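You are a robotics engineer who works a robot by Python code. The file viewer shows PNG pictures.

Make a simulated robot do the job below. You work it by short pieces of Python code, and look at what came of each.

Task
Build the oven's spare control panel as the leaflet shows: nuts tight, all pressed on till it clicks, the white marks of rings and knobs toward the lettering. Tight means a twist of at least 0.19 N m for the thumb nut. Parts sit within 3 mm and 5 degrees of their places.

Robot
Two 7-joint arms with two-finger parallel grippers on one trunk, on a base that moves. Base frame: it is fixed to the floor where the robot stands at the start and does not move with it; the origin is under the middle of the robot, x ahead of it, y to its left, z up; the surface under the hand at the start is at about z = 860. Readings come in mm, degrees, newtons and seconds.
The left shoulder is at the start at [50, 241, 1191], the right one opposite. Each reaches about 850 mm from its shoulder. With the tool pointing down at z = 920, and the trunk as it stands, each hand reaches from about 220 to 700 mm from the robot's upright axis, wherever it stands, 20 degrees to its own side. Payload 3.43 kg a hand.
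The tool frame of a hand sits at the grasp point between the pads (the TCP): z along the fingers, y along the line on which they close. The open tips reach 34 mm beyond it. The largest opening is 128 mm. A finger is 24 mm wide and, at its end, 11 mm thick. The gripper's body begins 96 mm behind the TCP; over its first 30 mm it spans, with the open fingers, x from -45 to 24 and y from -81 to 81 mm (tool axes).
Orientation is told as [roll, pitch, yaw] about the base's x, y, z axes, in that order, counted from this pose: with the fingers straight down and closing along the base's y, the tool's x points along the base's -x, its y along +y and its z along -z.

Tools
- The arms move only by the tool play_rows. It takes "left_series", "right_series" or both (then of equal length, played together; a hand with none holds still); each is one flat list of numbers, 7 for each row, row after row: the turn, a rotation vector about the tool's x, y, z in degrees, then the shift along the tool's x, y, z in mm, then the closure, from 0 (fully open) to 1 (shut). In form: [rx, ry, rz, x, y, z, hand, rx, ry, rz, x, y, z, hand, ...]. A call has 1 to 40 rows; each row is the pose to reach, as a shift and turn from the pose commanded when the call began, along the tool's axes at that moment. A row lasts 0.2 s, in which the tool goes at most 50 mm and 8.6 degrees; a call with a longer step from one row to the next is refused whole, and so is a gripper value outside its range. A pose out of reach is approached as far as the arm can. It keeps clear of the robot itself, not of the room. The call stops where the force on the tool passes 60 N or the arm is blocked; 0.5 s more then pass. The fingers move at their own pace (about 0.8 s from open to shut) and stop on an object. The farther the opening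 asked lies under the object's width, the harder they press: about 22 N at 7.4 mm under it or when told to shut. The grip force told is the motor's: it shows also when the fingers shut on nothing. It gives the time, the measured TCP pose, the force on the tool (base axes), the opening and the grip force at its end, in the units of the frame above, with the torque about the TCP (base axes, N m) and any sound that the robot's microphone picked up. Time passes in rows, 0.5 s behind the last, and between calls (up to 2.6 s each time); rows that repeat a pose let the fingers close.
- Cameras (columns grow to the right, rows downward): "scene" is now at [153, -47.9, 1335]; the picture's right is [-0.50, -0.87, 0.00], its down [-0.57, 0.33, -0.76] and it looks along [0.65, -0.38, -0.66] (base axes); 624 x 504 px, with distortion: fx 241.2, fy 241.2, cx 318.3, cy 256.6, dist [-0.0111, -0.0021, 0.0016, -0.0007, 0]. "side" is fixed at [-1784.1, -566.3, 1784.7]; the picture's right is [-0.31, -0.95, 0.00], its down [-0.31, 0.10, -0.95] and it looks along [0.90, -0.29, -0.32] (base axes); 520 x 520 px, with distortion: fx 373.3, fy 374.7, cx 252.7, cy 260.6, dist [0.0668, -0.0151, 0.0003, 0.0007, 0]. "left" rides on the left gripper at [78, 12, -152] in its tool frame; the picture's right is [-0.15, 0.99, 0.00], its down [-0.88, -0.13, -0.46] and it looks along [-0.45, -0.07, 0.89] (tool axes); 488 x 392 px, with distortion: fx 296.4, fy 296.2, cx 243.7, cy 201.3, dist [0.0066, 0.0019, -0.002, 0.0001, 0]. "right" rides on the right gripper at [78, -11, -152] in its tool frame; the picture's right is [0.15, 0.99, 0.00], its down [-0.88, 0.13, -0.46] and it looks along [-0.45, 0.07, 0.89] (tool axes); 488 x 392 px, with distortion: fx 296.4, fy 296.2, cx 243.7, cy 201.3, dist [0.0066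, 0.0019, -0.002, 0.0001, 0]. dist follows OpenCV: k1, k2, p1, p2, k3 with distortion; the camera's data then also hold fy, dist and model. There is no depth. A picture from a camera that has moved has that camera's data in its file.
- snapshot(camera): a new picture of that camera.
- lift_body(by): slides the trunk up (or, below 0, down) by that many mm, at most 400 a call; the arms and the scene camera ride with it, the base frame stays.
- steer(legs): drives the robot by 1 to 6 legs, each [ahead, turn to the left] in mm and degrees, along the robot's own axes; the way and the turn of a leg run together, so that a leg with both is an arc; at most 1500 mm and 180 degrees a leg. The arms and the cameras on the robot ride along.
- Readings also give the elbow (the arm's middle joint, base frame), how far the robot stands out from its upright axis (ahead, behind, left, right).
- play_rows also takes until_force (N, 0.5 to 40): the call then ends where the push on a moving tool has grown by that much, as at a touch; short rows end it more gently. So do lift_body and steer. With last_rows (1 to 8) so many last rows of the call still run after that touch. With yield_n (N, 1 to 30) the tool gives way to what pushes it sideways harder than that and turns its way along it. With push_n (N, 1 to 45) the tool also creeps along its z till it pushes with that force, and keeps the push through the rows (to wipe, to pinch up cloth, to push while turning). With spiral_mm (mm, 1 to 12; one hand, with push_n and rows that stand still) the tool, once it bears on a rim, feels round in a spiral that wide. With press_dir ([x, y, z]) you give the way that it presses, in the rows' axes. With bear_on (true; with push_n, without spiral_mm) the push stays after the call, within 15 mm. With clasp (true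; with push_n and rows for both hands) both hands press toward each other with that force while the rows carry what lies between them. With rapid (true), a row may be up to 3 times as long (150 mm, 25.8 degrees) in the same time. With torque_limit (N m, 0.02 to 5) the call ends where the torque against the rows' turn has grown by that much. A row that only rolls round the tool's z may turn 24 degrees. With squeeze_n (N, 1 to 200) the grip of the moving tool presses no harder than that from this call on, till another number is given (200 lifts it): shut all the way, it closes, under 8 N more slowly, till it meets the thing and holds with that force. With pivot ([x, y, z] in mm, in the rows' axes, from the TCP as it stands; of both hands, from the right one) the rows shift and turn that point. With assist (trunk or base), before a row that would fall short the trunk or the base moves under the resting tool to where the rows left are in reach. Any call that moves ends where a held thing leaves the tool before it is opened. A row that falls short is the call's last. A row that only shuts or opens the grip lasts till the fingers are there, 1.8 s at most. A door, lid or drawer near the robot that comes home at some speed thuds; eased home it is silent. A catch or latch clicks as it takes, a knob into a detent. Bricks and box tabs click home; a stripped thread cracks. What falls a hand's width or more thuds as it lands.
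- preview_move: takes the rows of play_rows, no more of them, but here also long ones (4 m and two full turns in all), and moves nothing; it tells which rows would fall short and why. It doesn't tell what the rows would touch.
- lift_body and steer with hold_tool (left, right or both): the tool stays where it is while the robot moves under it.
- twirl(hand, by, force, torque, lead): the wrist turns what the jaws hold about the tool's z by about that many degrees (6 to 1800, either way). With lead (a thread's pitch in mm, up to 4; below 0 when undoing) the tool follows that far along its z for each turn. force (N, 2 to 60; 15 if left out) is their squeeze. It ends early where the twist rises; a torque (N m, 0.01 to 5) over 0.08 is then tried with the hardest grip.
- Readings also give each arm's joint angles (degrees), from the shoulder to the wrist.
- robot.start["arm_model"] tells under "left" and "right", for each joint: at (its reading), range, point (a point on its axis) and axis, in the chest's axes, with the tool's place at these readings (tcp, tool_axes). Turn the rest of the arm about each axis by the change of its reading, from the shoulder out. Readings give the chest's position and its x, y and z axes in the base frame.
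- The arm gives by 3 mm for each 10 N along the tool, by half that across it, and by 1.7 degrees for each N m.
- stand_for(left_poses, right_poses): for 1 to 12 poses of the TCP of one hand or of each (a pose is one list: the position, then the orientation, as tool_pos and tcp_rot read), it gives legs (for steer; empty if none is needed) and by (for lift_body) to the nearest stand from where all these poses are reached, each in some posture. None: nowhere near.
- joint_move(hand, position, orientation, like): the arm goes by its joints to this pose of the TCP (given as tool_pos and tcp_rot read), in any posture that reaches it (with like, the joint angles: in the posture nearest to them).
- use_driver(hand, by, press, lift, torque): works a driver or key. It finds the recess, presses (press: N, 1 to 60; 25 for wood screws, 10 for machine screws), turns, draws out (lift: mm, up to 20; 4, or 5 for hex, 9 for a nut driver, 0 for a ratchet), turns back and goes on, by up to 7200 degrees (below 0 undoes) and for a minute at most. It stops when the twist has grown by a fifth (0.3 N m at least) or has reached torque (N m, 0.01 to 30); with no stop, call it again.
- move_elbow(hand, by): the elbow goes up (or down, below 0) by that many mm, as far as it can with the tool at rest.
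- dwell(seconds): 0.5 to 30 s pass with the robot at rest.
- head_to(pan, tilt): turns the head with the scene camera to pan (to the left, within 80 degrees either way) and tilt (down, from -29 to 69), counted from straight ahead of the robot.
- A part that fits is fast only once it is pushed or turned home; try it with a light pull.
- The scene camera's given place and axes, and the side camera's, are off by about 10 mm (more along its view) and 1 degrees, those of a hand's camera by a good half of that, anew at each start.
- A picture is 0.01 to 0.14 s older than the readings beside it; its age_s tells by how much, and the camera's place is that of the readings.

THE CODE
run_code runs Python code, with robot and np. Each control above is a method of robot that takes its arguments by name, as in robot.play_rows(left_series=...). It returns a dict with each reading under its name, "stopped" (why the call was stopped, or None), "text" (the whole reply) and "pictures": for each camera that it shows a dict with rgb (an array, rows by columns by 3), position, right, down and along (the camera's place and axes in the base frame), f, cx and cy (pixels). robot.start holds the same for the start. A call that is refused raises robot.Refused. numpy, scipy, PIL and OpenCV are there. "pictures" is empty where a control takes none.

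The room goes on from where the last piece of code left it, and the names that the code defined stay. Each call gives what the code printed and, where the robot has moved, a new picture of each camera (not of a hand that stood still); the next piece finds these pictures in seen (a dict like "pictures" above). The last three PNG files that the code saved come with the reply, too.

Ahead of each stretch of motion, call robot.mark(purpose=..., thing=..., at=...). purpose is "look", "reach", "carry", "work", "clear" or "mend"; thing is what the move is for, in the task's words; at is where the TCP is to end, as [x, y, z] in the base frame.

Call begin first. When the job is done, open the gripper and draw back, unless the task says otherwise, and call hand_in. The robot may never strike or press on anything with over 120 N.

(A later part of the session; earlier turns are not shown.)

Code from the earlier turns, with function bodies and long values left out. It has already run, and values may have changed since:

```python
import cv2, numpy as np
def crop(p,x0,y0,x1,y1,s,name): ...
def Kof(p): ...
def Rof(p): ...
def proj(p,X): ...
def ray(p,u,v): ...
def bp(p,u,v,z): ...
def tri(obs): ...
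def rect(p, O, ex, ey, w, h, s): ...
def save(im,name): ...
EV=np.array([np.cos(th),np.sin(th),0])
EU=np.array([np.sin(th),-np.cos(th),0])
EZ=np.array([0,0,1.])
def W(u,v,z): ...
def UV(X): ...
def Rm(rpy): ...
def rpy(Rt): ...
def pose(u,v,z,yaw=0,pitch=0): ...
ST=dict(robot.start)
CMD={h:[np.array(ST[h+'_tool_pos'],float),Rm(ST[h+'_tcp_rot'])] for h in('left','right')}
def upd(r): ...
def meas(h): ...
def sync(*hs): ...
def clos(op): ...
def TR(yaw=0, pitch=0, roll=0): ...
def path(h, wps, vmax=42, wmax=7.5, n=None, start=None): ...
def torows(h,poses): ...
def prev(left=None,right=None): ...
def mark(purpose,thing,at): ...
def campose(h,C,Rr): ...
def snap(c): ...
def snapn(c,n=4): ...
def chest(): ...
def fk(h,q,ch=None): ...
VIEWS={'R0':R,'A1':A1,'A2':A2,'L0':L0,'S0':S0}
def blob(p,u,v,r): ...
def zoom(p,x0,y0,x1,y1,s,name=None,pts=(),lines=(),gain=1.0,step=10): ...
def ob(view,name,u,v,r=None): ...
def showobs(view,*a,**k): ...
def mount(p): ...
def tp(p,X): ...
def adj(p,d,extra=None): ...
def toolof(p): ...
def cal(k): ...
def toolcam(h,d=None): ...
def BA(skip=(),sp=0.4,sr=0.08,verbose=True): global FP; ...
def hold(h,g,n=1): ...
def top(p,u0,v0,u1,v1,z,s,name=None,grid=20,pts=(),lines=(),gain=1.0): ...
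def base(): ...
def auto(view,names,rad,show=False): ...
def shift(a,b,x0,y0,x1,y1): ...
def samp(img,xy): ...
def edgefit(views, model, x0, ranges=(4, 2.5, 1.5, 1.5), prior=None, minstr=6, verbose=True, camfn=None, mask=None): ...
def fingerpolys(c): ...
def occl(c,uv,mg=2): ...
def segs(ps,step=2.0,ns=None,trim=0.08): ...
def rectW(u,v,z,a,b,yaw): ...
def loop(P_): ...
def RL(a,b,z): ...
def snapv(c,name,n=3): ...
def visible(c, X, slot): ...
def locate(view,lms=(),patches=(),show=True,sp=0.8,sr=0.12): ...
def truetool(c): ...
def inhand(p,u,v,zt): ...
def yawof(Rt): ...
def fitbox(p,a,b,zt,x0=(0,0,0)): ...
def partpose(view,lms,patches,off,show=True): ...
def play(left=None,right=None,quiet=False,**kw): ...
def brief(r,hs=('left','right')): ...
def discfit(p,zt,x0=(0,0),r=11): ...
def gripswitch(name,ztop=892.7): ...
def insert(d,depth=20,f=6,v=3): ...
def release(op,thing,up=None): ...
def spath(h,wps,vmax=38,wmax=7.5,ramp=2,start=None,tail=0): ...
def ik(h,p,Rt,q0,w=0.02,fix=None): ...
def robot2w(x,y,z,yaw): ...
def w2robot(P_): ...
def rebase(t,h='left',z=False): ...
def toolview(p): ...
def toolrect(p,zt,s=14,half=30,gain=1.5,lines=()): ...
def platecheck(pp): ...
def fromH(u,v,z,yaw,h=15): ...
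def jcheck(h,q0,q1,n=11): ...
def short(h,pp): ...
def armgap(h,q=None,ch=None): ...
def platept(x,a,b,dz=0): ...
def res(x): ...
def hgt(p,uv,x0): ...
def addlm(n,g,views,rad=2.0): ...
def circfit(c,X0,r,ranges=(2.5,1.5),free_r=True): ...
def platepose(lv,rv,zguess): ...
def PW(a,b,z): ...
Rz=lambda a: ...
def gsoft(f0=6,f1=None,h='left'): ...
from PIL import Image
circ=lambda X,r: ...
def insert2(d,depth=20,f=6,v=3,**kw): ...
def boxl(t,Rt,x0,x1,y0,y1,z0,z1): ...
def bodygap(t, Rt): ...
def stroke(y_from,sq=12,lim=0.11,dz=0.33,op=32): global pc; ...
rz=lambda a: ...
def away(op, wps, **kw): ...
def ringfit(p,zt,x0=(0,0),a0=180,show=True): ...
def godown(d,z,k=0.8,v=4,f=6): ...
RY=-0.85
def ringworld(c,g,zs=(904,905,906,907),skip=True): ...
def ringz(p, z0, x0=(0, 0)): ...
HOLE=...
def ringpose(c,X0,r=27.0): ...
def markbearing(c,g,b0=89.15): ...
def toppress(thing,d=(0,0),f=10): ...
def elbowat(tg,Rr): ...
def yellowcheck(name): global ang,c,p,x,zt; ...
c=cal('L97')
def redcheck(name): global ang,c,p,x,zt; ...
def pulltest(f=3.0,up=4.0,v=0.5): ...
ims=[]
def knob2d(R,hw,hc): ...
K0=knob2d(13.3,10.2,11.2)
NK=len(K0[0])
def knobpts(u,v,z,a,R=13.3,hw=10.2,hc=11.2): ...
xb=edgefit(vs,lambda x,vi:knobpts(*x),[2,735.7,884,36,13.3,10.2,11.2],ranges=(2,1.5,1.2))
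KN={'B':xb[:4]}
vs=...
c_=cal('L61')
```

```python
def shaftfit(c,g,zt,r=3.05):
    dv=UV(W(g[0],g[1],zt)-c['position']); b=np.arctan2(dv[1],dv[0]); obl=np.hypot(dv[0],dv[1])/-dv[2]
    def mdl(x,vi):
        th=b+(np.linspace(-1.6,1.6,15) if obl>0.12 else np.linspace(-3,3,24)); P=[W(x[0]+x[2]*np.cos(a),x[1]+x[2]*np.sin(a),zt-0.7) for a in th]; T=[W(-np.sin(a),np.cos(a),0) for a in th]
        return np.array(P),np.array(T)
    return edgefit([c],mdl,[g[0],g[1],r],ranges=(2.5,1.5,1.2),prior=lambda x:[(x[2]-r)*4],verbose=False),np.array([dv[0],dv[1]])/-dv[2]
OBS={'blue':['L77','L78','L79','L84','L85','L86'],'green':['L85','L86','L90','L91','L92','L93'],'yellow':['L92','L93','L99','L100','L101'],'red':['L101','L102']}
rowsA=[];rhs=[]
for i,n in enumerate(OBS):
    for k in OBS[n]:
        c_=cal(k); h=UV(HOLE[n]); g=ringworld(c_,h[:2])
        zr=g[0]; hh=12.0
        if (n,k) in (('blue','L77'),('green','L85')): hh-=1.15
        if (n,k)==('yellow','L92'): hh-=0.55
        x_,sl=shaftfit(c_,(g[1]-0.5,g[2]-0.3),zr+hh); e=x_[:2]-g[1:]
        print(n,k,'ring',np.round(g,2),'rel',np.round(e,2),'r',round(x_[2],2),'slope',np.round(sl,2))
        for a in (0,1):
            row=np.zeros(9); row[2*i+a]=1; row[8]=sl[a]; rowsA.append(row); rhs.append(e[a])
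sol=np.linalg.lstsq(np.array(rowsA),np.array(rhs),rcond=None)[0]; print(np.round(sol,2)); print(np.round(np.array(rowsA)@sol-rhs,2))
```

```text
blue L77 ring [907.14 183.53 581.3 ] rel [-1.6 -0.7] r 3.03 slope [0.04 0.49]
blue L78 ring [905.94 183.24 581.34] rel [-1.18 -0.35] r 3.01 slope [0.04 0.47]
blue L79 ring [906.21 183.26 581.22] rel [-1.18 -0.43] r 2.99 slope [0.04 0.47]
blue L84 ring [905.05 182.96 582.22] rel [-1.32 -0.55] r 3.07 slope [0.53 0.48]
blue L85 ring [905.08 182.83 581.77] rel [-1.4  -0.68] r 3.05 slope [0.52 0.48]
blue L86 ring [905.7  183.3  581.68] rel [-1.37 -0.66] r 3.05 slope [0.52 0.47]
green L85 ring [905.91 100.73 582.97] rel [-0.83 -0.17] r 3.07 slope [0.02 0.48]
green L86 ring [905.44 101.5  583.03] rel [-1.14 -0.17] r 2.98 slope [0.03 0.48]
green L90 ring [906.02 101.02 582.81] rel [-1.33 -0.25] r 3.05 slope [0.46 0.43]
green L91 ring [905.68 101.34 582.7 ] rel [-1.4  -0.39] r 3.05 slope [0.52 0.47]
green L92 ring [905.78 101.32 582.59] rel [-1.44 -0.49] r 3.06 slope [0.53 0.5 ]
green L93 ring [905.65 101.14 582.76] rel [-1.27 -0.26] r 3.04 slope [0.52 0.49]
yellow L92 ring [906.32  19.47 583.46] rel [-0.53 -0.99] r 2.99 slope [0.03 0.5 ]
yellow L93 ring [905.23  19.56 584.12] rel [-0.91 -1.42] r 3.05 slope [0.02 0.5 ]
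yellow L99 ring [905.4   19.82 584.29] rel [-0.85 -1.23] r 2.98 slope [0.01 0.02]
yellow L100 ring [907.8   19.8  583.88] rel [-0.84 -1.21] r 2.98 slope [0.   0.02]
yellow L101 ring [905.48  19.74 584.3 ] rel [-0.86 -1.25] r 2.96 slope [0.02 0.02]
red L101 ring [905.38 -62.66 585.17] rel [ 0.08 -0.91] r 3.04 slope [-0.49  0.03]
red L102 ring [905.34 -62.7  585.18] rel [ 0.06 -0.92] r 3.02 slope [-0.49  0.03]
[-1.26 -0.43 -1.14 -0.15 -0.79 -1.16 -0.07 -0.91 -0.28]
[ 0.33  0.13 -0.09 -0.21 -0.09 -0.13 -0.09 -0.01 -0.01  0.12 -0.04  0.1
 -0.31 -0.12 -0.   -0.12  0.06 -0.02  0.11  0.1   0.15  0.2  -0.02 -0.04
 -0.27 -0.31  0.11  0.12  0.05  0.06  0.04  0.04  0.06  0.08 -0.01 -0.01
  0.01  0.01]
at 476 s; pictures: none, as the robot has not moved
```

```python
REL={'blue':(-1.26,-0.43),'green':(-1.14,-0.15),'yellow':(-0.83,-1.2),'red':(-0.07,-0.91)}
RC={'blue':(183.25,581.5),'green':(101.3,582.8),'yellow':(19.5,584.0),'red':(-62.6,585.2)}
kD=KN['D']; Rg=TR(kD[3]-90-0.3); tgt=W(kD[0]+0.8,kD[1]+0.8,925)
p0=CMD['left'][0].copy(); Rc=CMD['left'][1]
pp=away(71,[(p0+EZ*22,Rc,clos(71)),(W(-25,625,972),Rc,clos(62)),(W(120,755,966),Rg,clos(38)),(W(165,793,942),Rg,clos(36)),(tgt,Rg,clos(36))],vmax=38,tail=1)
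s_=short('left',pp); print(s_); print([np.round(UV(a)).astype(int).tolist() for a,b,g in pp]); print(elbowat(tgt,Rg))
def knobtool(p,x0,zt,zw=1.0,a0=180):
    # the knob's top in the tool frame: x, y, z, direction of the mark
    tc=toolview(p); P,T=knob2d(*xb[4:]); P=np.array(P); T=np.array(T)
    def mdl(x,vi):
        a=np.radians(x[3]); M=np.array([[np.cos(a),-np.sin(a)],[np.sin(a),np.cos(a)]]); Q=P@M.T; U=T@M.T
        return np.c_[Q[:,0]+x[0],Q[:,1]+x[1],Q[:,0]*0+x[2]],np.c_[U,U[:,0]*0]
    return edgefit([tc],mdl,[x0[0],x0[1],zt,a0],ranges=(4,2.5,1.5,1.2),prior=lambda x:[(x[2]-zt)*zw])
if 'every row' in s_[1]:
    mark('clear','red ring',pp[2][0]); r=play(left=pp[:1],quiet=True)
    mark('reach','knob',tgt-EZ*16); r=play(left=pp[1:],squeeze_n=7)
    p=snapv('left','L103',4); c=cal('L103'); t,Rt=truetool(c)
    x=knobtool(p,(0,0),t[2]-882.9); d=UV(Rt@np.array([x[0],x[1],0])); print(np.round(UV(t),2),np.round(x,2),np.round(d,2))
    Image.fromarray(toolrect(p,x[2],s=14,half=30)).save('z.png')
```

```text
(14, 'every row is in reach')
[[-61, 588, 937], [-61, 588, 948], [-54, 595, 966], [-30, 620, 972], [-5, 644, 972], [21, 668, 971], [47, 691, 971], [73, 715, 969], [100, 737, 968], [126, 760, 965], [152, 782, 954], [166, 794, 941], [169, 797, 930], [170, 798, 925]]
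([80, 29, -74, 51, 76, -93, 128], np.float64(0.0), [5.0, 547.0, 1151.0])
t 479.4 stopped: None
  left uvz [168.5 794.9 925.1] rpy [-0.3 -0.4 91.3] err [-1.7 -3.   0.1] F [-0.4  0.5 -0.3] M [-0.01 -0.   -0.03] op 37.4 gf 0.0
    q [76, 28, -65, 52, 68, -96, 128] elbow [   6.  543. 1134.]
  edgefit n 46 of 50 med 0.14 inl 0.96
[167.24 796.99 926.05] [  2.44  -0.85  43.22 181.12] [ 2.43  0.9  -0.02]
at 479 s; pictures: scene, left, side, z.png
```

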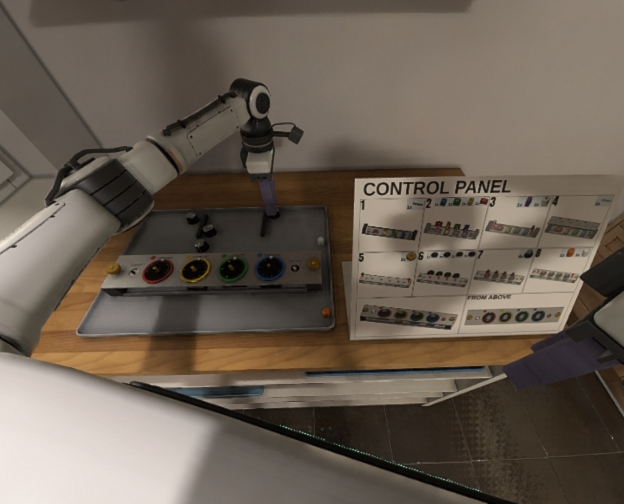

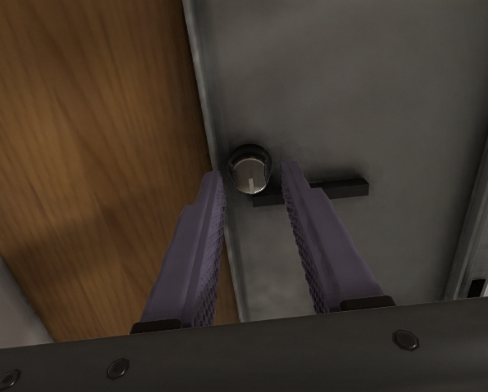

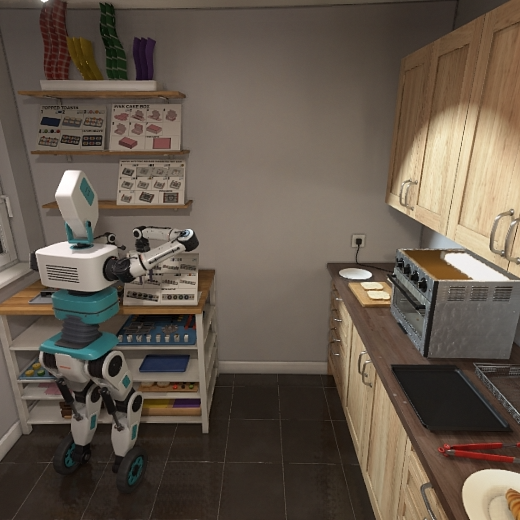

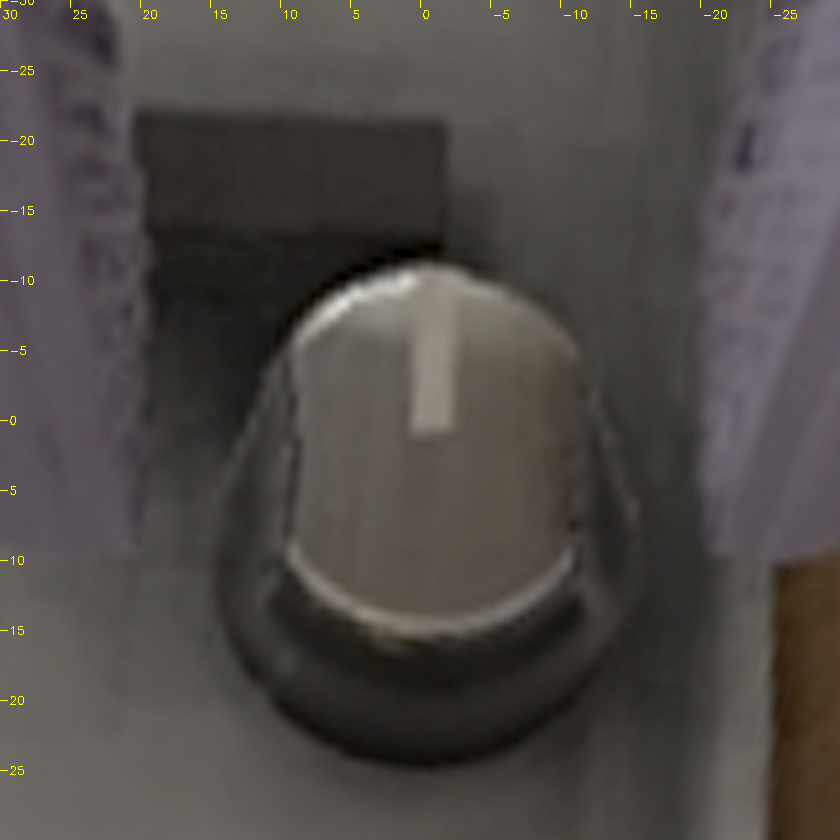

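```python
CMD['left'][1]=CMD['left'][1]
r=godown(d,CMD['left'][0][2]-(x[2]-26.3),0.85,v=4)
if not r['stopped']: gsoft(7)
p=snapv('left','L104',4); c=cal('L104'); t,Rt=truetool(c); brief(r,('left',))
x=knobtool(p,(0,0),t[2]-882.9,0.3); print(np.round(UV(t),2),np.round(x,2))
Image.fromarray(toolrect(p,x[2],s=14,half=30)).save('z.png')
```

```text
opening 24.0 grip 6.2
t 482.0 stopped: None
  left uvz [170.9 797.6 909.8] rpy [-0.3 -0.2 91.4] err [-1.5 -1.1  1.7] F [ 1.9 -0.7  3.9] M [-0.04 -0.06 -0.01] op 24.0 gf 6.2
    q [75, 28, -65, 50, 68, -95, 127] elbow [  12.  543. 1128.]
  edgefit n 46 of 50 med 0.19 inl 0.85
[169.72 798.16 910.53] [1.3000e-01 1.9000e-01 2.6930e+01 1.8081e+02]
at 483 s; pictures: scene, left, side, z.png
```

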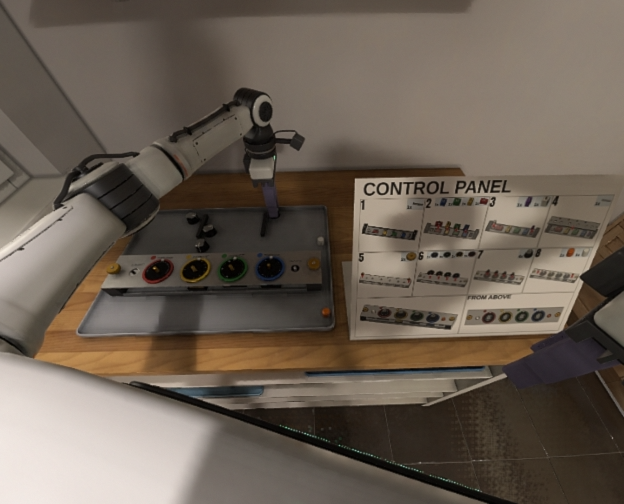

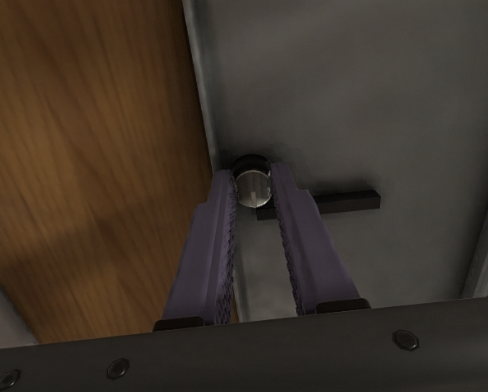

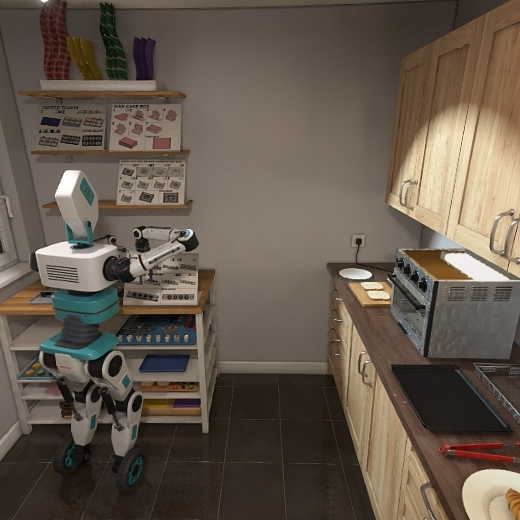

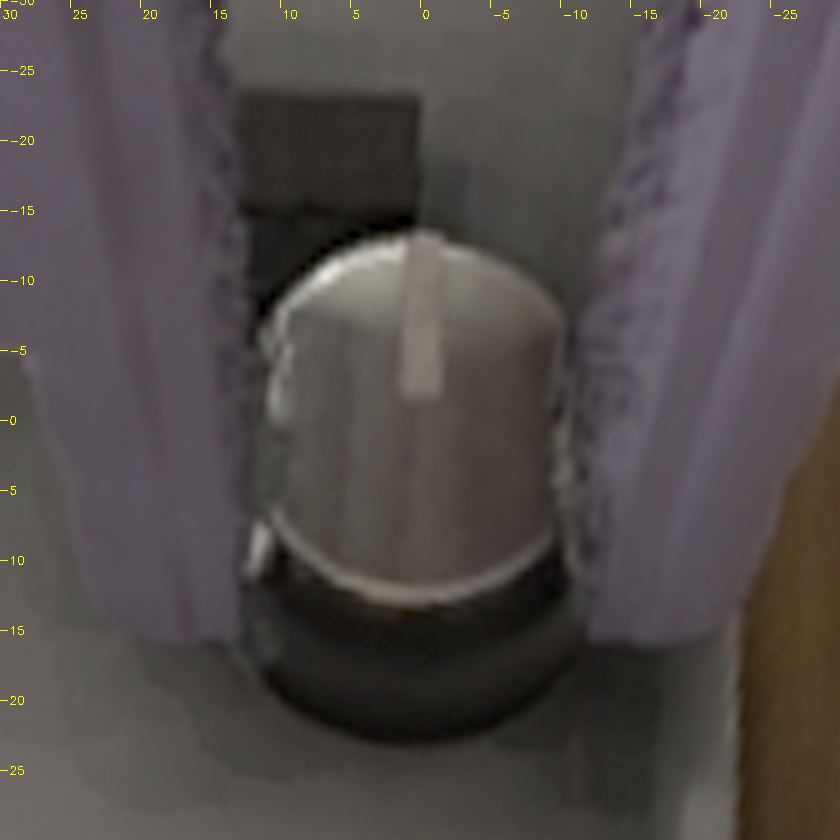

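```python
def basefit(p,x,zb,rb=16.0):
    # near edge of the knob's foot, in the tool frame
    tc=toolview(p); th=np.radians(np.linspace(-50,50,21))
    return edgefit([tc],lambda y,vi:(np.c_[y[0]+rb*np.cos(th),y[1]+rb*np.sin(th),th*0+zb],np.c_[-np.sin(th),np.cos(th),th*0]),[x[0],x[1]],ranges=(3,2,1.5),verbose=False,minstr=3)
bf0=basefit(p,x,x[2]+20.2); print('foot on tray',np.round(bf0-x[:2],2))
x_t=x.copy()
def shaftpos(n): return W(RC[n][0]+REL[n][0],RC[n][1]+REL[n][1],917.9)
OFF=np.array([x[0],x[1],x[2]+20.2]); Rp=TR(RY+(x[3]-180)-0.4)
tgt=shaftpos('blue')-Rp@OFF+EZ*5.5+W(0.6,0.6,0)
p0=CMD['left'][0].copy()
pp=spath('left',[(p0+EZ*25,Rg,1.0),(W(171,775,968),TR(76),1.0),(W(176,690,988),TR(42),1.0),(W(181,602,987),TR(5),1.0),(tgt+EZ*6,Rp,1.0),(tgt,Rp,1.0)],vmax=30,wmax=8.0,tail=1)
s_=short('left',pp); print(s_,min(min(bodygap(a,b)) for a,b,g in pp)); print([np.round(UV(a)).astype(int).tolist() for a,b,g in pp])
LM={'blue':['mG3','dG2','studR','dB2','mB2'],'green':['mB2','mY3','dY2','dB2','dG2','mG3'],'yellow':['mG3','dR2','dY2','dG2','mY3'],'red':['mY3','studL','dY2','dR2']}
def knobcheck(name,n,a0=180):
    global c,x,p
    p=snapv('left',name,4); x=knobtool(p,x[:2],x[2],0.3,a0=x[3]); bf=basefit(p,x,x[2]+20.2)
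    c=locate(name,LM[n],show=False); t,Rt=truetool(c)
    g=ringworld(c,RC[n]); g2=circfit(c,W(*RC[n],905.6),27,free_r=False)
    X=t+Rt@np.array([x[0],x[1],x[2]+20.2]); S=W(g2[0]+REL[n][0],g2[1]+REL[n][1],917.9); d=UV(S-X)
    print('knob',np.round(x,2),'foot',np.round(bf-x[:2],2),'ring',np.round(g,2),np.round(g2[:2],2),'\n tool',np.round(UV(t),2),np.round(rpy(Rt)+[0,0,19.5],2),'need',np.round(d,2),'mark',round((rpy(Rt)[2]+19.5+270-x[3])%360,1)); return d
if 'every row' in s_[1]:
    mark('carry','knob',tgt-EZ*17)
    r=play(left=pp,squeeze_n=12)
    d=knobcheck('L105','blue')
    zoom(p,180,110,330,250,6,name='z.png',gain=1.7)
```

```text
foot on tray [ 0.7  -0.09]
(16, 'every row is in reach') 98
[[172, 799, 918], [172, 798, 936], [172, 788, 957], [171, 772, 970], [172, 755, 977], [173, 735, 982], [174, 715, 986], [176, 695, 988], [177, 676, 988], [178, 659, 988], [178, 642, 988], [179, 624, 987], [181, 604, 987], [182, 586, 982], [183, 582, 975], [183, 582, 971]]
t 486.8 stopped: None
  left uvz [182.7 580.1 970.7] rpy [0.3 0.4 0.2] err [-0.  -1.7  0.2] F [ 1.1  0.6 -0.5] M [-0.   -0.02 -0.03] op 23.7 gf 10.6
    q [75, 50, -69, 115, 85, -103, 80] elbow [-103.  508. 1144.]
  edgefit n 44 of 50 med 0.17 inl 0.93
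knob [  1.12   0.31  24.14 182.37] foot [ 1.01 -0.07] ring [905.97 183.27 581.12] [183.27 581.18] 
 tool [182.29 581.04 968.96] [0.29 0.19 0.13] need [ 0.24  0.98 -6.73] mark 87.8
at 487 s; pictures: scene, left, side, z.png
```

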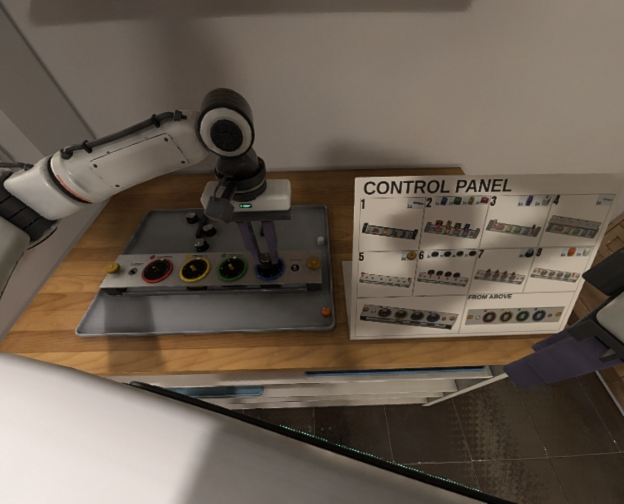

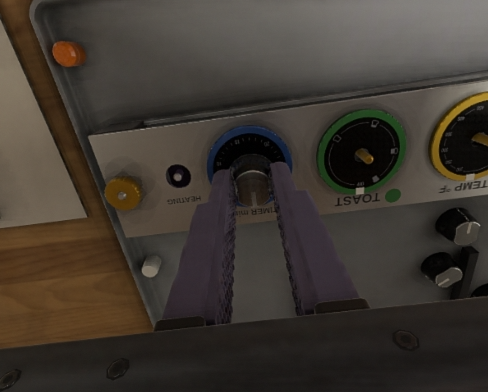

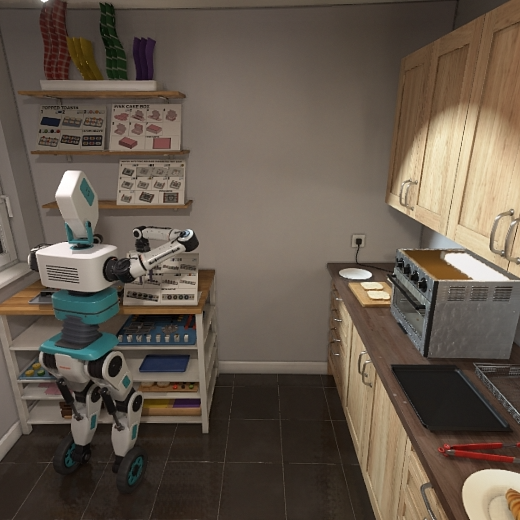

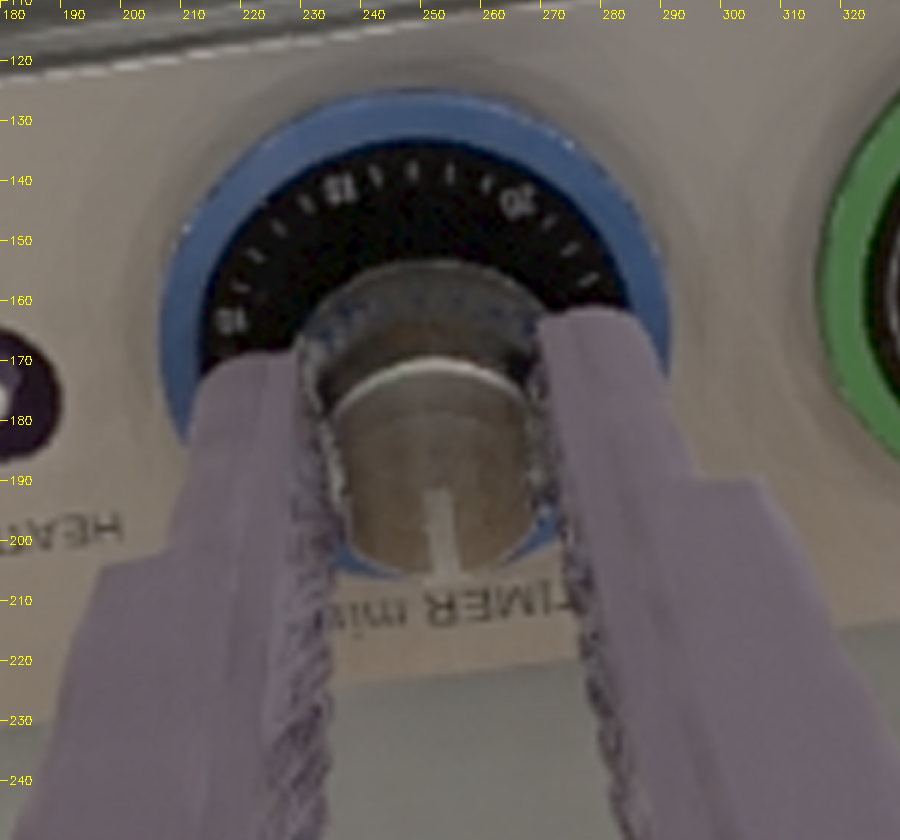

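```python
ZK=27.2
def knobcheck(name,n,new=True):
    global c,x,p
    p=snapv('left',name,4) if new else VIEWS[name]; x=knobtool(p,x[:2],ZK,6.0,a0=x[3]); bf=basefit(p,x,x[2]+20.2)
    c=locate(name,LM[n],show=False); t,Rt=truetool(c)
    g=ringworld(c,RC[n]); g2=circfit(c,W(*RC[n],905.6),27,free_r=False)
    X=t+Rt@np.array([x[0],x[1],x[2]+20.2]); S=W(g2[0]+REL[n][0],g2[1]+REL[n][1],917.9); d=UV(S-X)
    print('knob',np.round(x,2),'foot',np.round(bf-x[:2],2),'ring',np.round(g,2),np.round(g2[:2],2),'\n tool',np.round(UV(t),2),np.round(rpy(Rt)+[0,0,19.5],2),'need',np.round(d,2),'mark',round((rpy(Rt)[2]+19.5+270-x[3])%360,1)); return d
x=x_t.copy(); xx=knobtool(VIEWS['L104'],x[:2],ZK,6.0); print('on tray',np.round(xx,2),np.round(basefit(VIEWS['L104'],xx,ZK+20.2)-xx[:2],2))
d=knobcheck('L105','blue',False)
if np.hypot(d[0],d[1])<2:
    mark('work','knob',CMD['left'][0]-EZ*16)
    r=insert2((d[0]*0.9+0.3,d[1]*0.9),depth=20,f=5,v=1.6)
    d=knobcheck('L106','blue')
    zoom(p,180,110,330,250,6,name='z.png',gain=1.7)
```

```text
edgefit n 46 of 50 med 0.18 inl 0.85
on tray [1.0000e-02 1.7000e-01 2.7200e+01 1.8079e+02] [ 0.73 -0.08]
  edgefit n 45 of 50 med 0.13 inl 0.87
knob [7.000e-02 1.600e-01 2.721e+01 1.822e+02] foot [ 1.1  -0.03] ring [905.97 183.27 581.12] [183.27 581.18] 
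 tool [182.29 581.04 968.96] [0.29 0.19 0.13] need [ 0.12 -0.06 -3.66] mark 87.9
t 490.0 stopped: stopped in row 13 (left hand): the force on the tool changed by as much as was asked; the 
  left uvz [183.7 580.4 955.1] rpy [ 0.2 -0.2  0.1] err [ 0.5 -1.3  0. ] F [ 0.3 -0.6  0.5] M [-0.01 -0.07 -0.01] op 23.7 gf 10.9
    q [73, 50, -70, 115, 83, -101, 80] elbow [-103.  507. 1140.]
  > heard: snap
  edgefit n 50 of 50 med 0.14 inl 0.96
knob [-3.0000e-02  9.0000e-02  2.7190e+01  1.8159e+02] foot [ 1.18 -0.04] ring [905.91 183.24 581.5 ] [183.25 581.61] 
 tool [182.3  581.22 953.56] [ 0.09 -0.3   0.25] need [-0.13 -0.31 11.73] mark 88.7
at 490 s; pictures: scene, left, side, z.png
```

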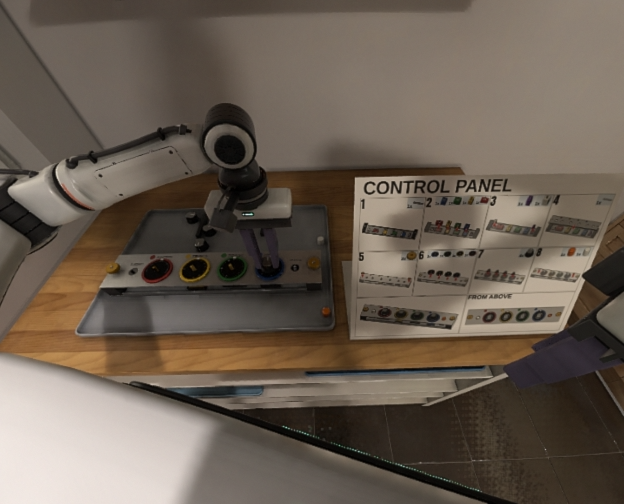

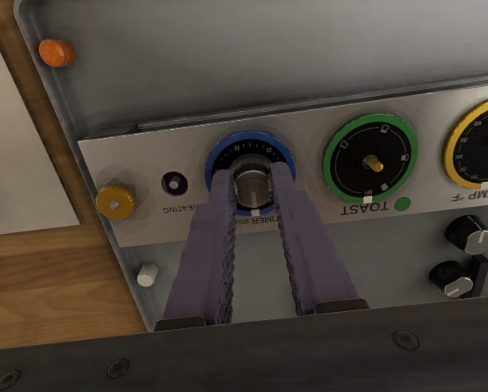

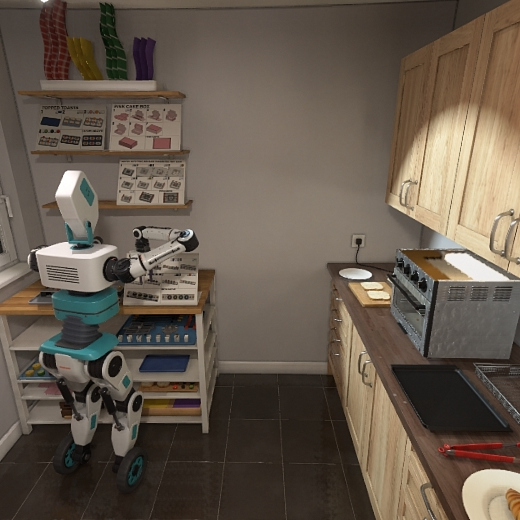

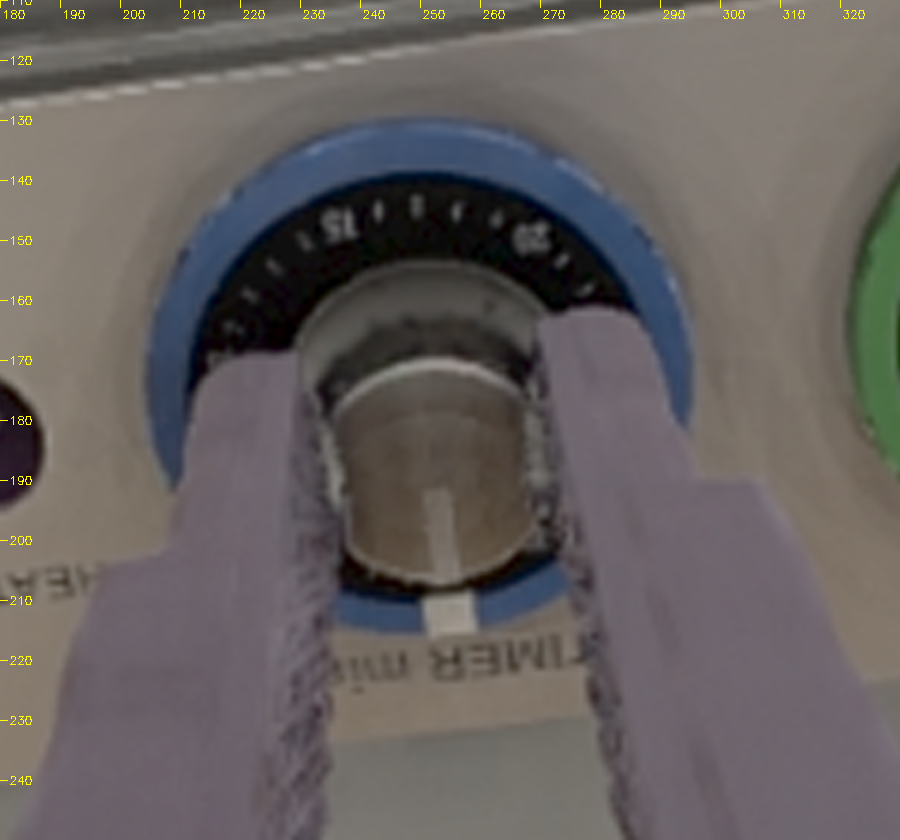

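```python
z0=meas('left')[0][2]; r=pulltest(); held=bool(r['stopped']) and meas('left')[0][2]-z0<1.5
d=knobcheck('L107','blue'); held=held and d[2]>11.0; print('held',held)
def reachknob(k,yaw,name,via=None,bias=(1.0,1.2)):
    global p,c,t,Rt,x,d,Rg
    Rg=TR(yaw); tgt=W(KN[k][0]+bias[0],KN[k][1]+bias[1],925)
    p0=CMD['left'][0].copy(); Rc=CMD['left'][1]; y0=rpy(Rc)[2]+19.5; y0=(y0+180)%360-180
    a=p0*0.82+tgt*0.18; a[2]=984; b=p0*0.2+tgt*0.8; b[2]=966; e=p0*0.03+tgt*0.97; e[2]=942
    pp=away(34,[(p0+EZ*17,Rc,clos(34)),(a,TR(y0+(yaw-y0)*0.18),clos(36)),(b,TR(y0+(yaw-y0)*0.85),clos(36)),(e,Rg,clos(36)),(tgt,Rg,clos(36))],vmax=36,wmax=8.0,tail=1)
    s_=short('left',pp); print(s_); print([np.round(UV(a)).astype(int).tolist() for a,b,g in pp])
    if 'every row' not in s_[1]: return False
    mark('clear','knob',pp[2][0]); play(left=pp[:1],quiet=True)
    mark('reach','knob',tgt-EZ*16); r=play(left=pp[1:],squeeze_n=7)
    p=snapv('left',name,4); c=cal(name); t,Rt=truetool(c)
    g=Rt.T@(W(KN[k][0],KN[k][1],882.9)-t); a0=(yaw+270-KN[k][3])%360
    x=knobtool(p,g[:2],g[2],a0=a0); d=UV(Rt@np.array([x[0],x[1],0])); print(np.round(UV(t),2),np.round(x,2),np.round(d,2))
    Image.fromarray(toolrect(p,x[2],s=12,half=30)).save('z.png'); return True
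if held: reachknob('B',KN['B'][3]-90-0.4,'L108')
```

```text
t 491.5 stopped: stopped in row 5 (left hand): the force on the tool changed by as much as was asked; the c
  left uvz [181.8 581.2 955.7] rpy [ 0.2 -0.2  0.1] err [-1.4 -0.5  0. ] F [ 0.  -0.6 -0.6] M [-0.03 -0.02  0.01] op 23.7 gf 10.8
    q [73, 50, -70, 115, 83, -101, 79] elbow [-102.  504. 1137.]
  edgefit n 50 of 50 med 0.14 inl 0.96
knob [-6.0000e-02  9.0000e-02  2.7200e+01  1.8164e+02] foot [ 1.25 -0.11] ring [905.93 183.19 581.44] [183.19 581.54] 
 tool [182.26 581.93 954.6 ] [ 0.11 -0.18  0.15] need [-0.15 -1.03 10.69] mark 88.5
held False
at 492 s; pictures: scene, side
```

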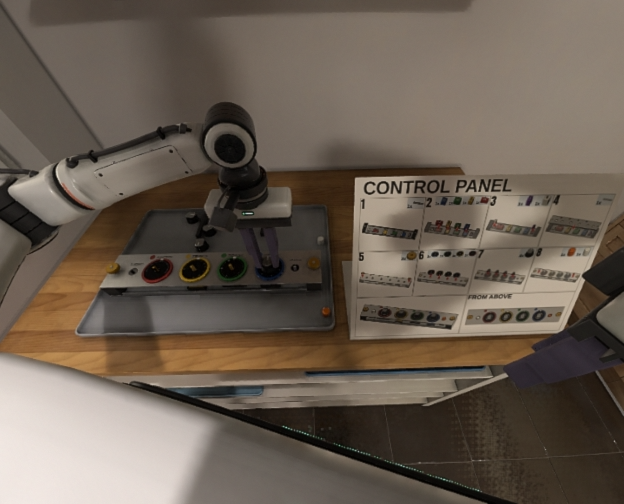

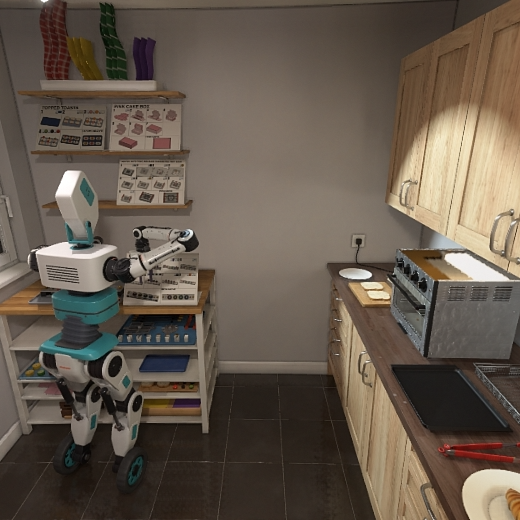

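```python
r=insert2((0,-0.3),depth=6,f=7,v=0.8)
d=knobcheck('L108','blue')
```

```text
t 493.7 stopped: stopped in row 9 (left hand): the force on the tool changed by as much as was asked; the c
  left uvz [183.3 579.5 954.3] rpy [ 0.1 -0.2  0.1] err [ 0.1 -1.9  1.1] F [ 1.2 -0.2  1.2] M [ 0.01 -0.06 -0.03] op 23.7 gf 11.0
    q [73, 50, -70, 115, 83, -101, 80] elbow [-101.  506. 1136.]
  edgefit n 50 of 50 med 0.14 inl 0.96
knob [-3.0000e-02  7.0000e-02  2.7190e+01  1.8173e+02] foot [1.2  0.01] ring [905.94 183.2  581.52] [183.21 581.63] 
 tool [181.94 580.87 953.62] [-0.01 -0.24  0.22] need [ 0.06  0.1  11.67] mark 88.5
at 494 s; pictures: scene, side
```

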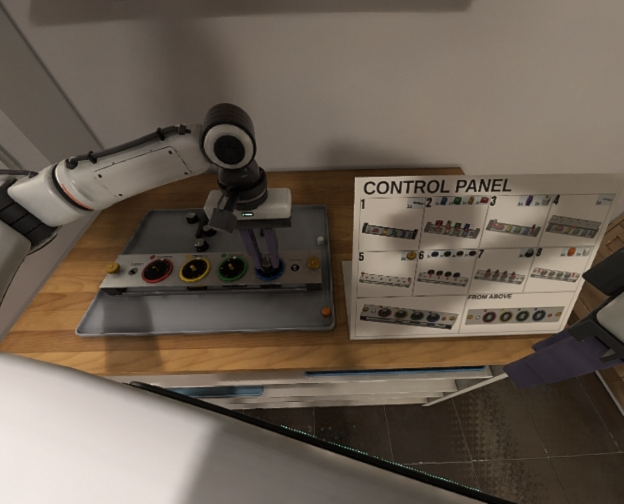

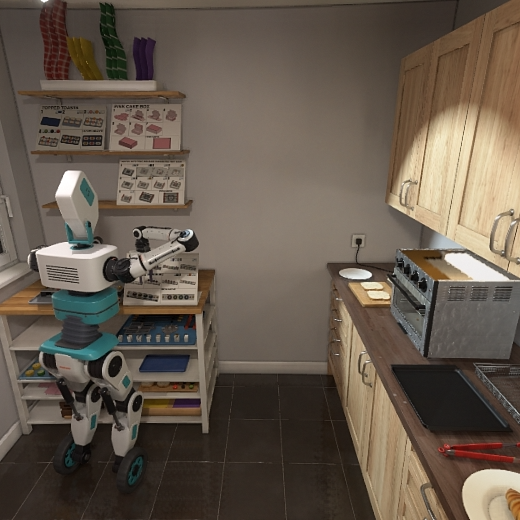

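```python
p0=CMD['left'][0].copy(); Rc=CMD['left'][1]
r=play(left=[(p0+EZ*h,Rc,1.0) for h in (0.9,1.8,2.6,2.6,2.6,2.6)])
d=knobcheck('L109','blue')
```

```text
t 495.0 stopped: None
  left uvz [183.4 579.4 955.2] rpy [ 0.2 -0.2  0.1] err [ 0.2 -2.1 -0.6] F [ 0.7 -0.9 -0.6] M [0.   0.   0.01] op 23.7 gf 11.1
    q [73, 50, -70, 115, 83, -101, 80] elbow [-103.  507. 1138.]
  > left_mean force: [-0.17, -0.09, -1.0]
  edgefit n 50 of 50 med 0.2 inl 0.96
knob [-3.0000e-02  1.0000e-01  2.7200e+01  1.8167e+02] foot [ 1.21 -0.06] ring [906.04 183.22 581.49] [183.23 581.64] 
 tool [182.11 580.83 954.79] [ 0.07 -0.22  0.25] need [ 0.02  0.17 10.5 ] mark 88.6
at 495 s; pictures: scene, side
```

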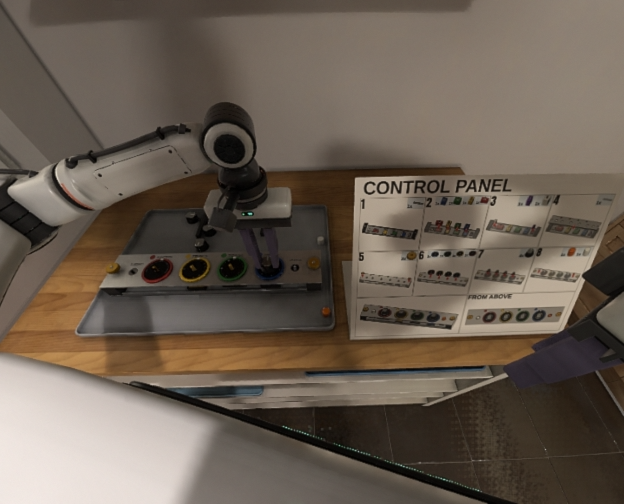

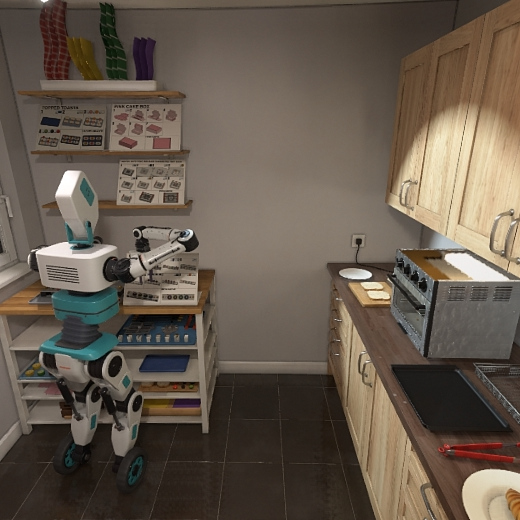

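```python
p1=CMD['left'][0].copy()
r=play(left=[(p1+EZ*h,Rc,1.0) for h in (0.5,1.0,1.0,1.0,1.0)])
d=knobcheck('L110','blue')
```

```text
t 496.1 stopped: None
  left uvz [183.4 579.4 955.2] rpy [ 0.2 -0.1  0.1] err [ 0.2 -2.1 -1.6] F [-0.2 -0.5 -5.7] M [-0.01 -0.03 -0.03] op 23.7 gf 10.9
    q [73, 50, -70, 115, 83, -101, 80] elbow [-103.  507. 1138.]
  > left_mean force: [-0.68, -0.22, -5.37]
  edgefit n 50 of 50 med 0.2 inl 0.96
knob [-3.0000e-02  1.2000e-01  2.7190e+01  1.8192e+02] foot [ 1.21 -0.08] ring [905.89 183.24 581.54] [183.25 581.64] 
 tool [182.12 580.85 954.87] [ 0.08 -0.16  0.24] need [ 0.06  0.2  10.42] mark 88.3
at 496 s; pictures: scene, side
```

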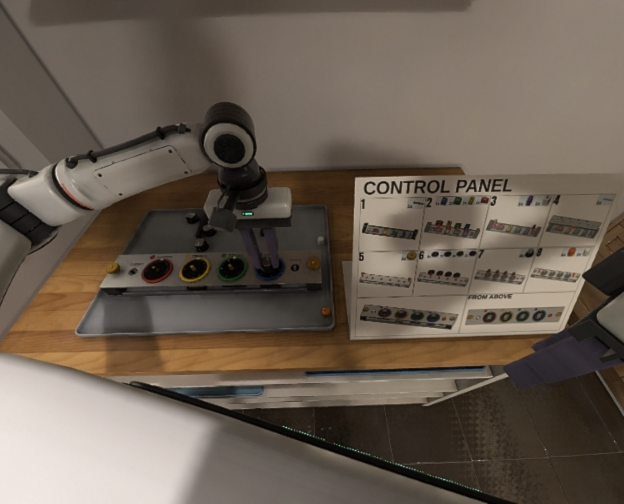

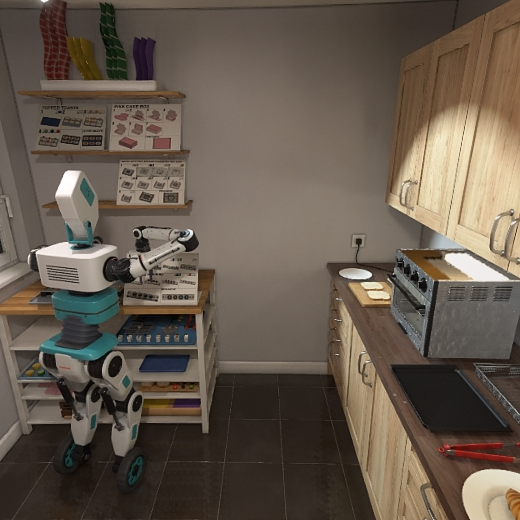

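```python
def reachknob(k,yaw,name,down=2.6,bias=(1.0,1.2),y0=None):
    global p,c,t,Rt,x,d,Rg
    Rg=TR(yaw); tgt=W(KN[k][0]+bias[0],KN[k][1]+bias[1],925)
    ph=CMD['left'][0].copy(); Rc=CMD['left'][1]; p0=ph-EZ*down
    if y0 is None: y0=(rpy(Rc)[2]+19.5+180)%360-180
    a=p0*0.82+tgt*0.18; a[2]=984; b=p0*0.2+tgt*0.8; b[2]=966; e=p0*0.03+tgt*0.97; e[2]=942
    CMD['left'][0]=p0
    pp=away(34,[(p0+EZ*17,Rc,clos(34)),(a,TR(y0+(yaw-y0)*0.18),clos(36)),(b,TR(y0+(yaw-y0)*0.85),clos(36)),(e,Rg,clos(36)),(tgt,Rg,clos(36))],vmax=36,wmax=8.0,tail=1)
    CMD['left'][0]=ph; pre=[(p0,Rc,1.0)] if down else []
    s_=short('left',pp); print(s_); print([np.round(UV(a)).astype(int).tolist() for a,b,g in pp])
    if 'every row' not in s_[1]: return False
    mark('clear','knob',pp[2][0]); play(left=pre+pp[:1],quiet=True)
    mark('reach','knob',tgt-EZ*16); r=play(left=pp[1:],squeeze_n=7)
    p=snapv('left',name,4); c=cal(name); t,Rt=truetool(c)
    g=Rt.T@(W(KN[k][0],KN[k][1],882.9)-t); a0=(yaw+270-KN[k][3])%360
    x=knobtool(p,g[:2],g[2],a0=a0); d=UV(Rt@np.array([x[0],x[1],0])); print(np.round(UV(t),2),np.round(x,2),np.round(d,2))
    Image.fromarray(toolrect(p,x[2],s=12,half=30)).save('z.png'); return True
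reachknob('B',KN['B'][3]-90-0.4,'L111')
```

```text
(13, 'every row is in reach')
[[183, 581, 954], [183, 581, 965], [176, 587, 978], [152, 608, 984], [129, 628, 983], [107, 647, 981], [85, 666, 978], [63, 685, 973], [41, 703, 967], [19, 723, 954], [7, 733, 940], [3, 736, 930], [2, 737, 925]]
t 500.2 stopped: None
  left uvz [ -1.9 733.9 924.6] rpy [  0.1  -0.1 -54.9] err [-4.4 -2.9 -0.4] F [-0.5  0.3  0.4] M [0.03 0.   0.  ] op 37.3 gf 0.1
    q [72, 61, -69, 80, 80, -93, -21] elbow [-149.  474. 1148.]
  edgefit n 44 of 50 med 0.09 inl 1.0
[ -1.51 733.9  925.4 ] [ -1.63  -0.45  42.41 180.72] [1.59 0.57 0.  ]
at 500 s; pictures: scene, left, side, z.png
```

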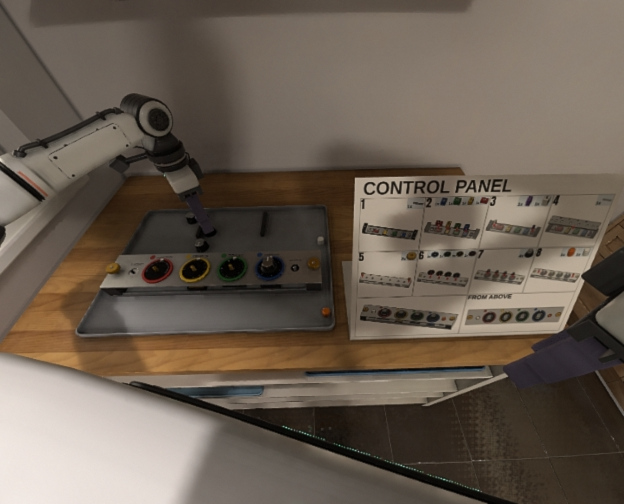

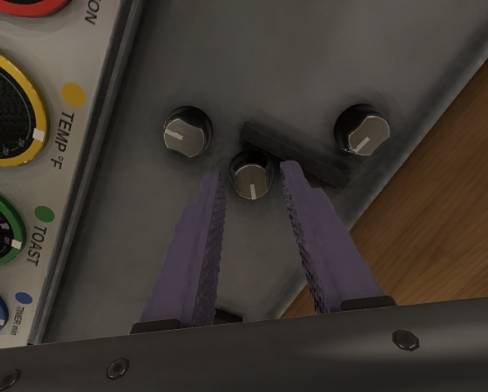

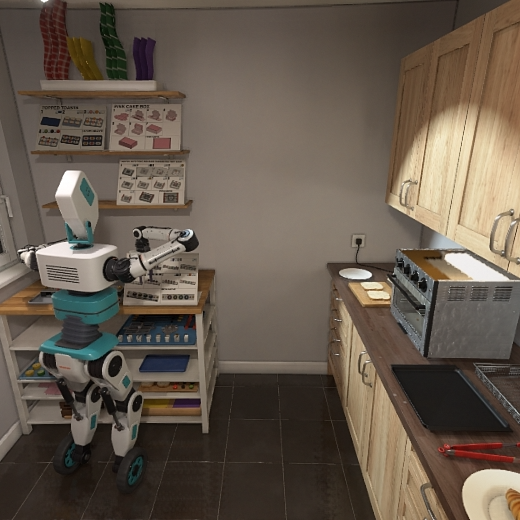

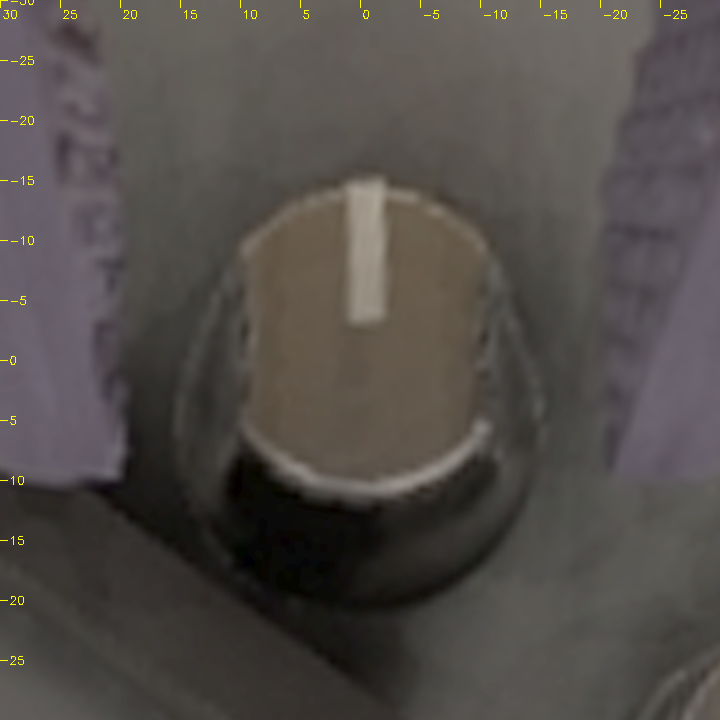

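```python
def gripknob(name):
    global p,c,t,Rt,x,ZK
    r=godown(d,CMD['left'][0][2]-(x[2]-26.6),0.85,v=4)
    if r['stopped']: return False
    gsoft(7); p=snapv('left',name,4); c=cal(name); t,Rt=truetool(c)
    ZK=(t[2]+meas('left')[0][2])/2-882.9; xf=knobtool(p,(0,0),ZK,0.05,a0=x[3]); x=knobtool(p,(0,0),ZK,6.0,a0=x[3])
    print('ZK',round(ZK,2),'free',np.round(xf,2),'knob',np.round(x,2),'foot',np.round(basefit(p,x,ZK+20.2)-x[:2],2),'F',ST['left_wrist_force'])
    return 22.5<ST['left_opening']<25.5
def carryknob(n,name,ybase=0,y0=None,bias=(0.8,0.8)):
    global d
    OFF=np.array([x[0],x[1],ZK+20.2]); yaw=RY+(x[3]-180)-0.4+ybase; Rp=TR(yaw)
    tgt=shaftpos(n)-Rp@OFF+EZ*5.5+W(bias[0],bias[1],0); p0=CMD['left'][0].copy(); Rc=CMD['left'][1]
    if y0 is None: y0=(rpy(Rc)[2]+19.5+180)%360-180
    mid=lambda s,z:np.r_[(p0*(1-s)+tgt*s)[:2],z]
    pp=spath('left',[(p0+EZ*27,Rc,1.0),(mid(0.1,970),TR(y0+(yaw-y0)*0.15),1.0),(mid(0.5,990),TR(y0+(yaw-y0)*0.55),1.0),(mid(0.92,988),TR(y0+(yaw-y0)*0.95),1.0),(tgt+EZ*6,Rp,1.0),(tgt,Rp,1.0)],vmax=30,wmax=8.0,tail=1)
    s_=short('left',pp); print(s_); print([np.round(UV(a)).astype(int).tolist() for a,b,g in pp])
    if 'every row' not in s_[1]: return False
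    mark('carry','knob',tgt-EZ*17); play(left=pp,squeeze_n=12); d=knobcheck(name,n); return True
if gripknob('L112'): carryknob('green','L113')
```

```text
opening 23.7 grip 6.0
  edgefit n 47 of 50 med 0.11 inl 0.98
  edgefit n 47 of 50 med 0.12 inl 0.96
ZK 26.93 free [7.1000e-01 1.7000e-01 2.6390e+01 1.8005e+02] knob [4.7000e-01 1.6000e-01 2.6920e+01 1.8006e+02] foot [ 0.41 -0.47] F [0.8, -0.5, -0.4]
(12, 'every row is in reach')
[[4, 737, 918], [4, 737, 937], [10, 728, 962], [20, 712, 977], [33, 691, 985], [48, 668, 990], [62, 645, 990], [77, 623, 989], [90, 601, 988], [99, 587, 983], [101, 584, 975], [101, 584, 971]]
t 506.6 stopped: None
  left uvz [102.1 582.6 969.9] rpy [ 0.2  0.1 -0.8] err [ 1.  -1.3 -0.6] F [-0.3  0.3 -0.8] M [ 0.04 -0.01  0.02] op 23.6 gf 10.8
    q [73, 65, -67, 119, 87, -100, 69] elbow [-168.  459. 1158.]
  edgefit n 43 of 50 med 0.14 inl 0.93
knob [  0.5    0.24  26.93 180.95] foot [ 1.05 -0.26] ring [907.39 101.08 582.35] [101.14 582.75] 
 tool [100.76 583.21 968.14] [ 0.14 -0.06 -0.91] need [-0.39 -0.17 -3.11] mark 88.1
at 507 s; pictures: scene, left, side
```

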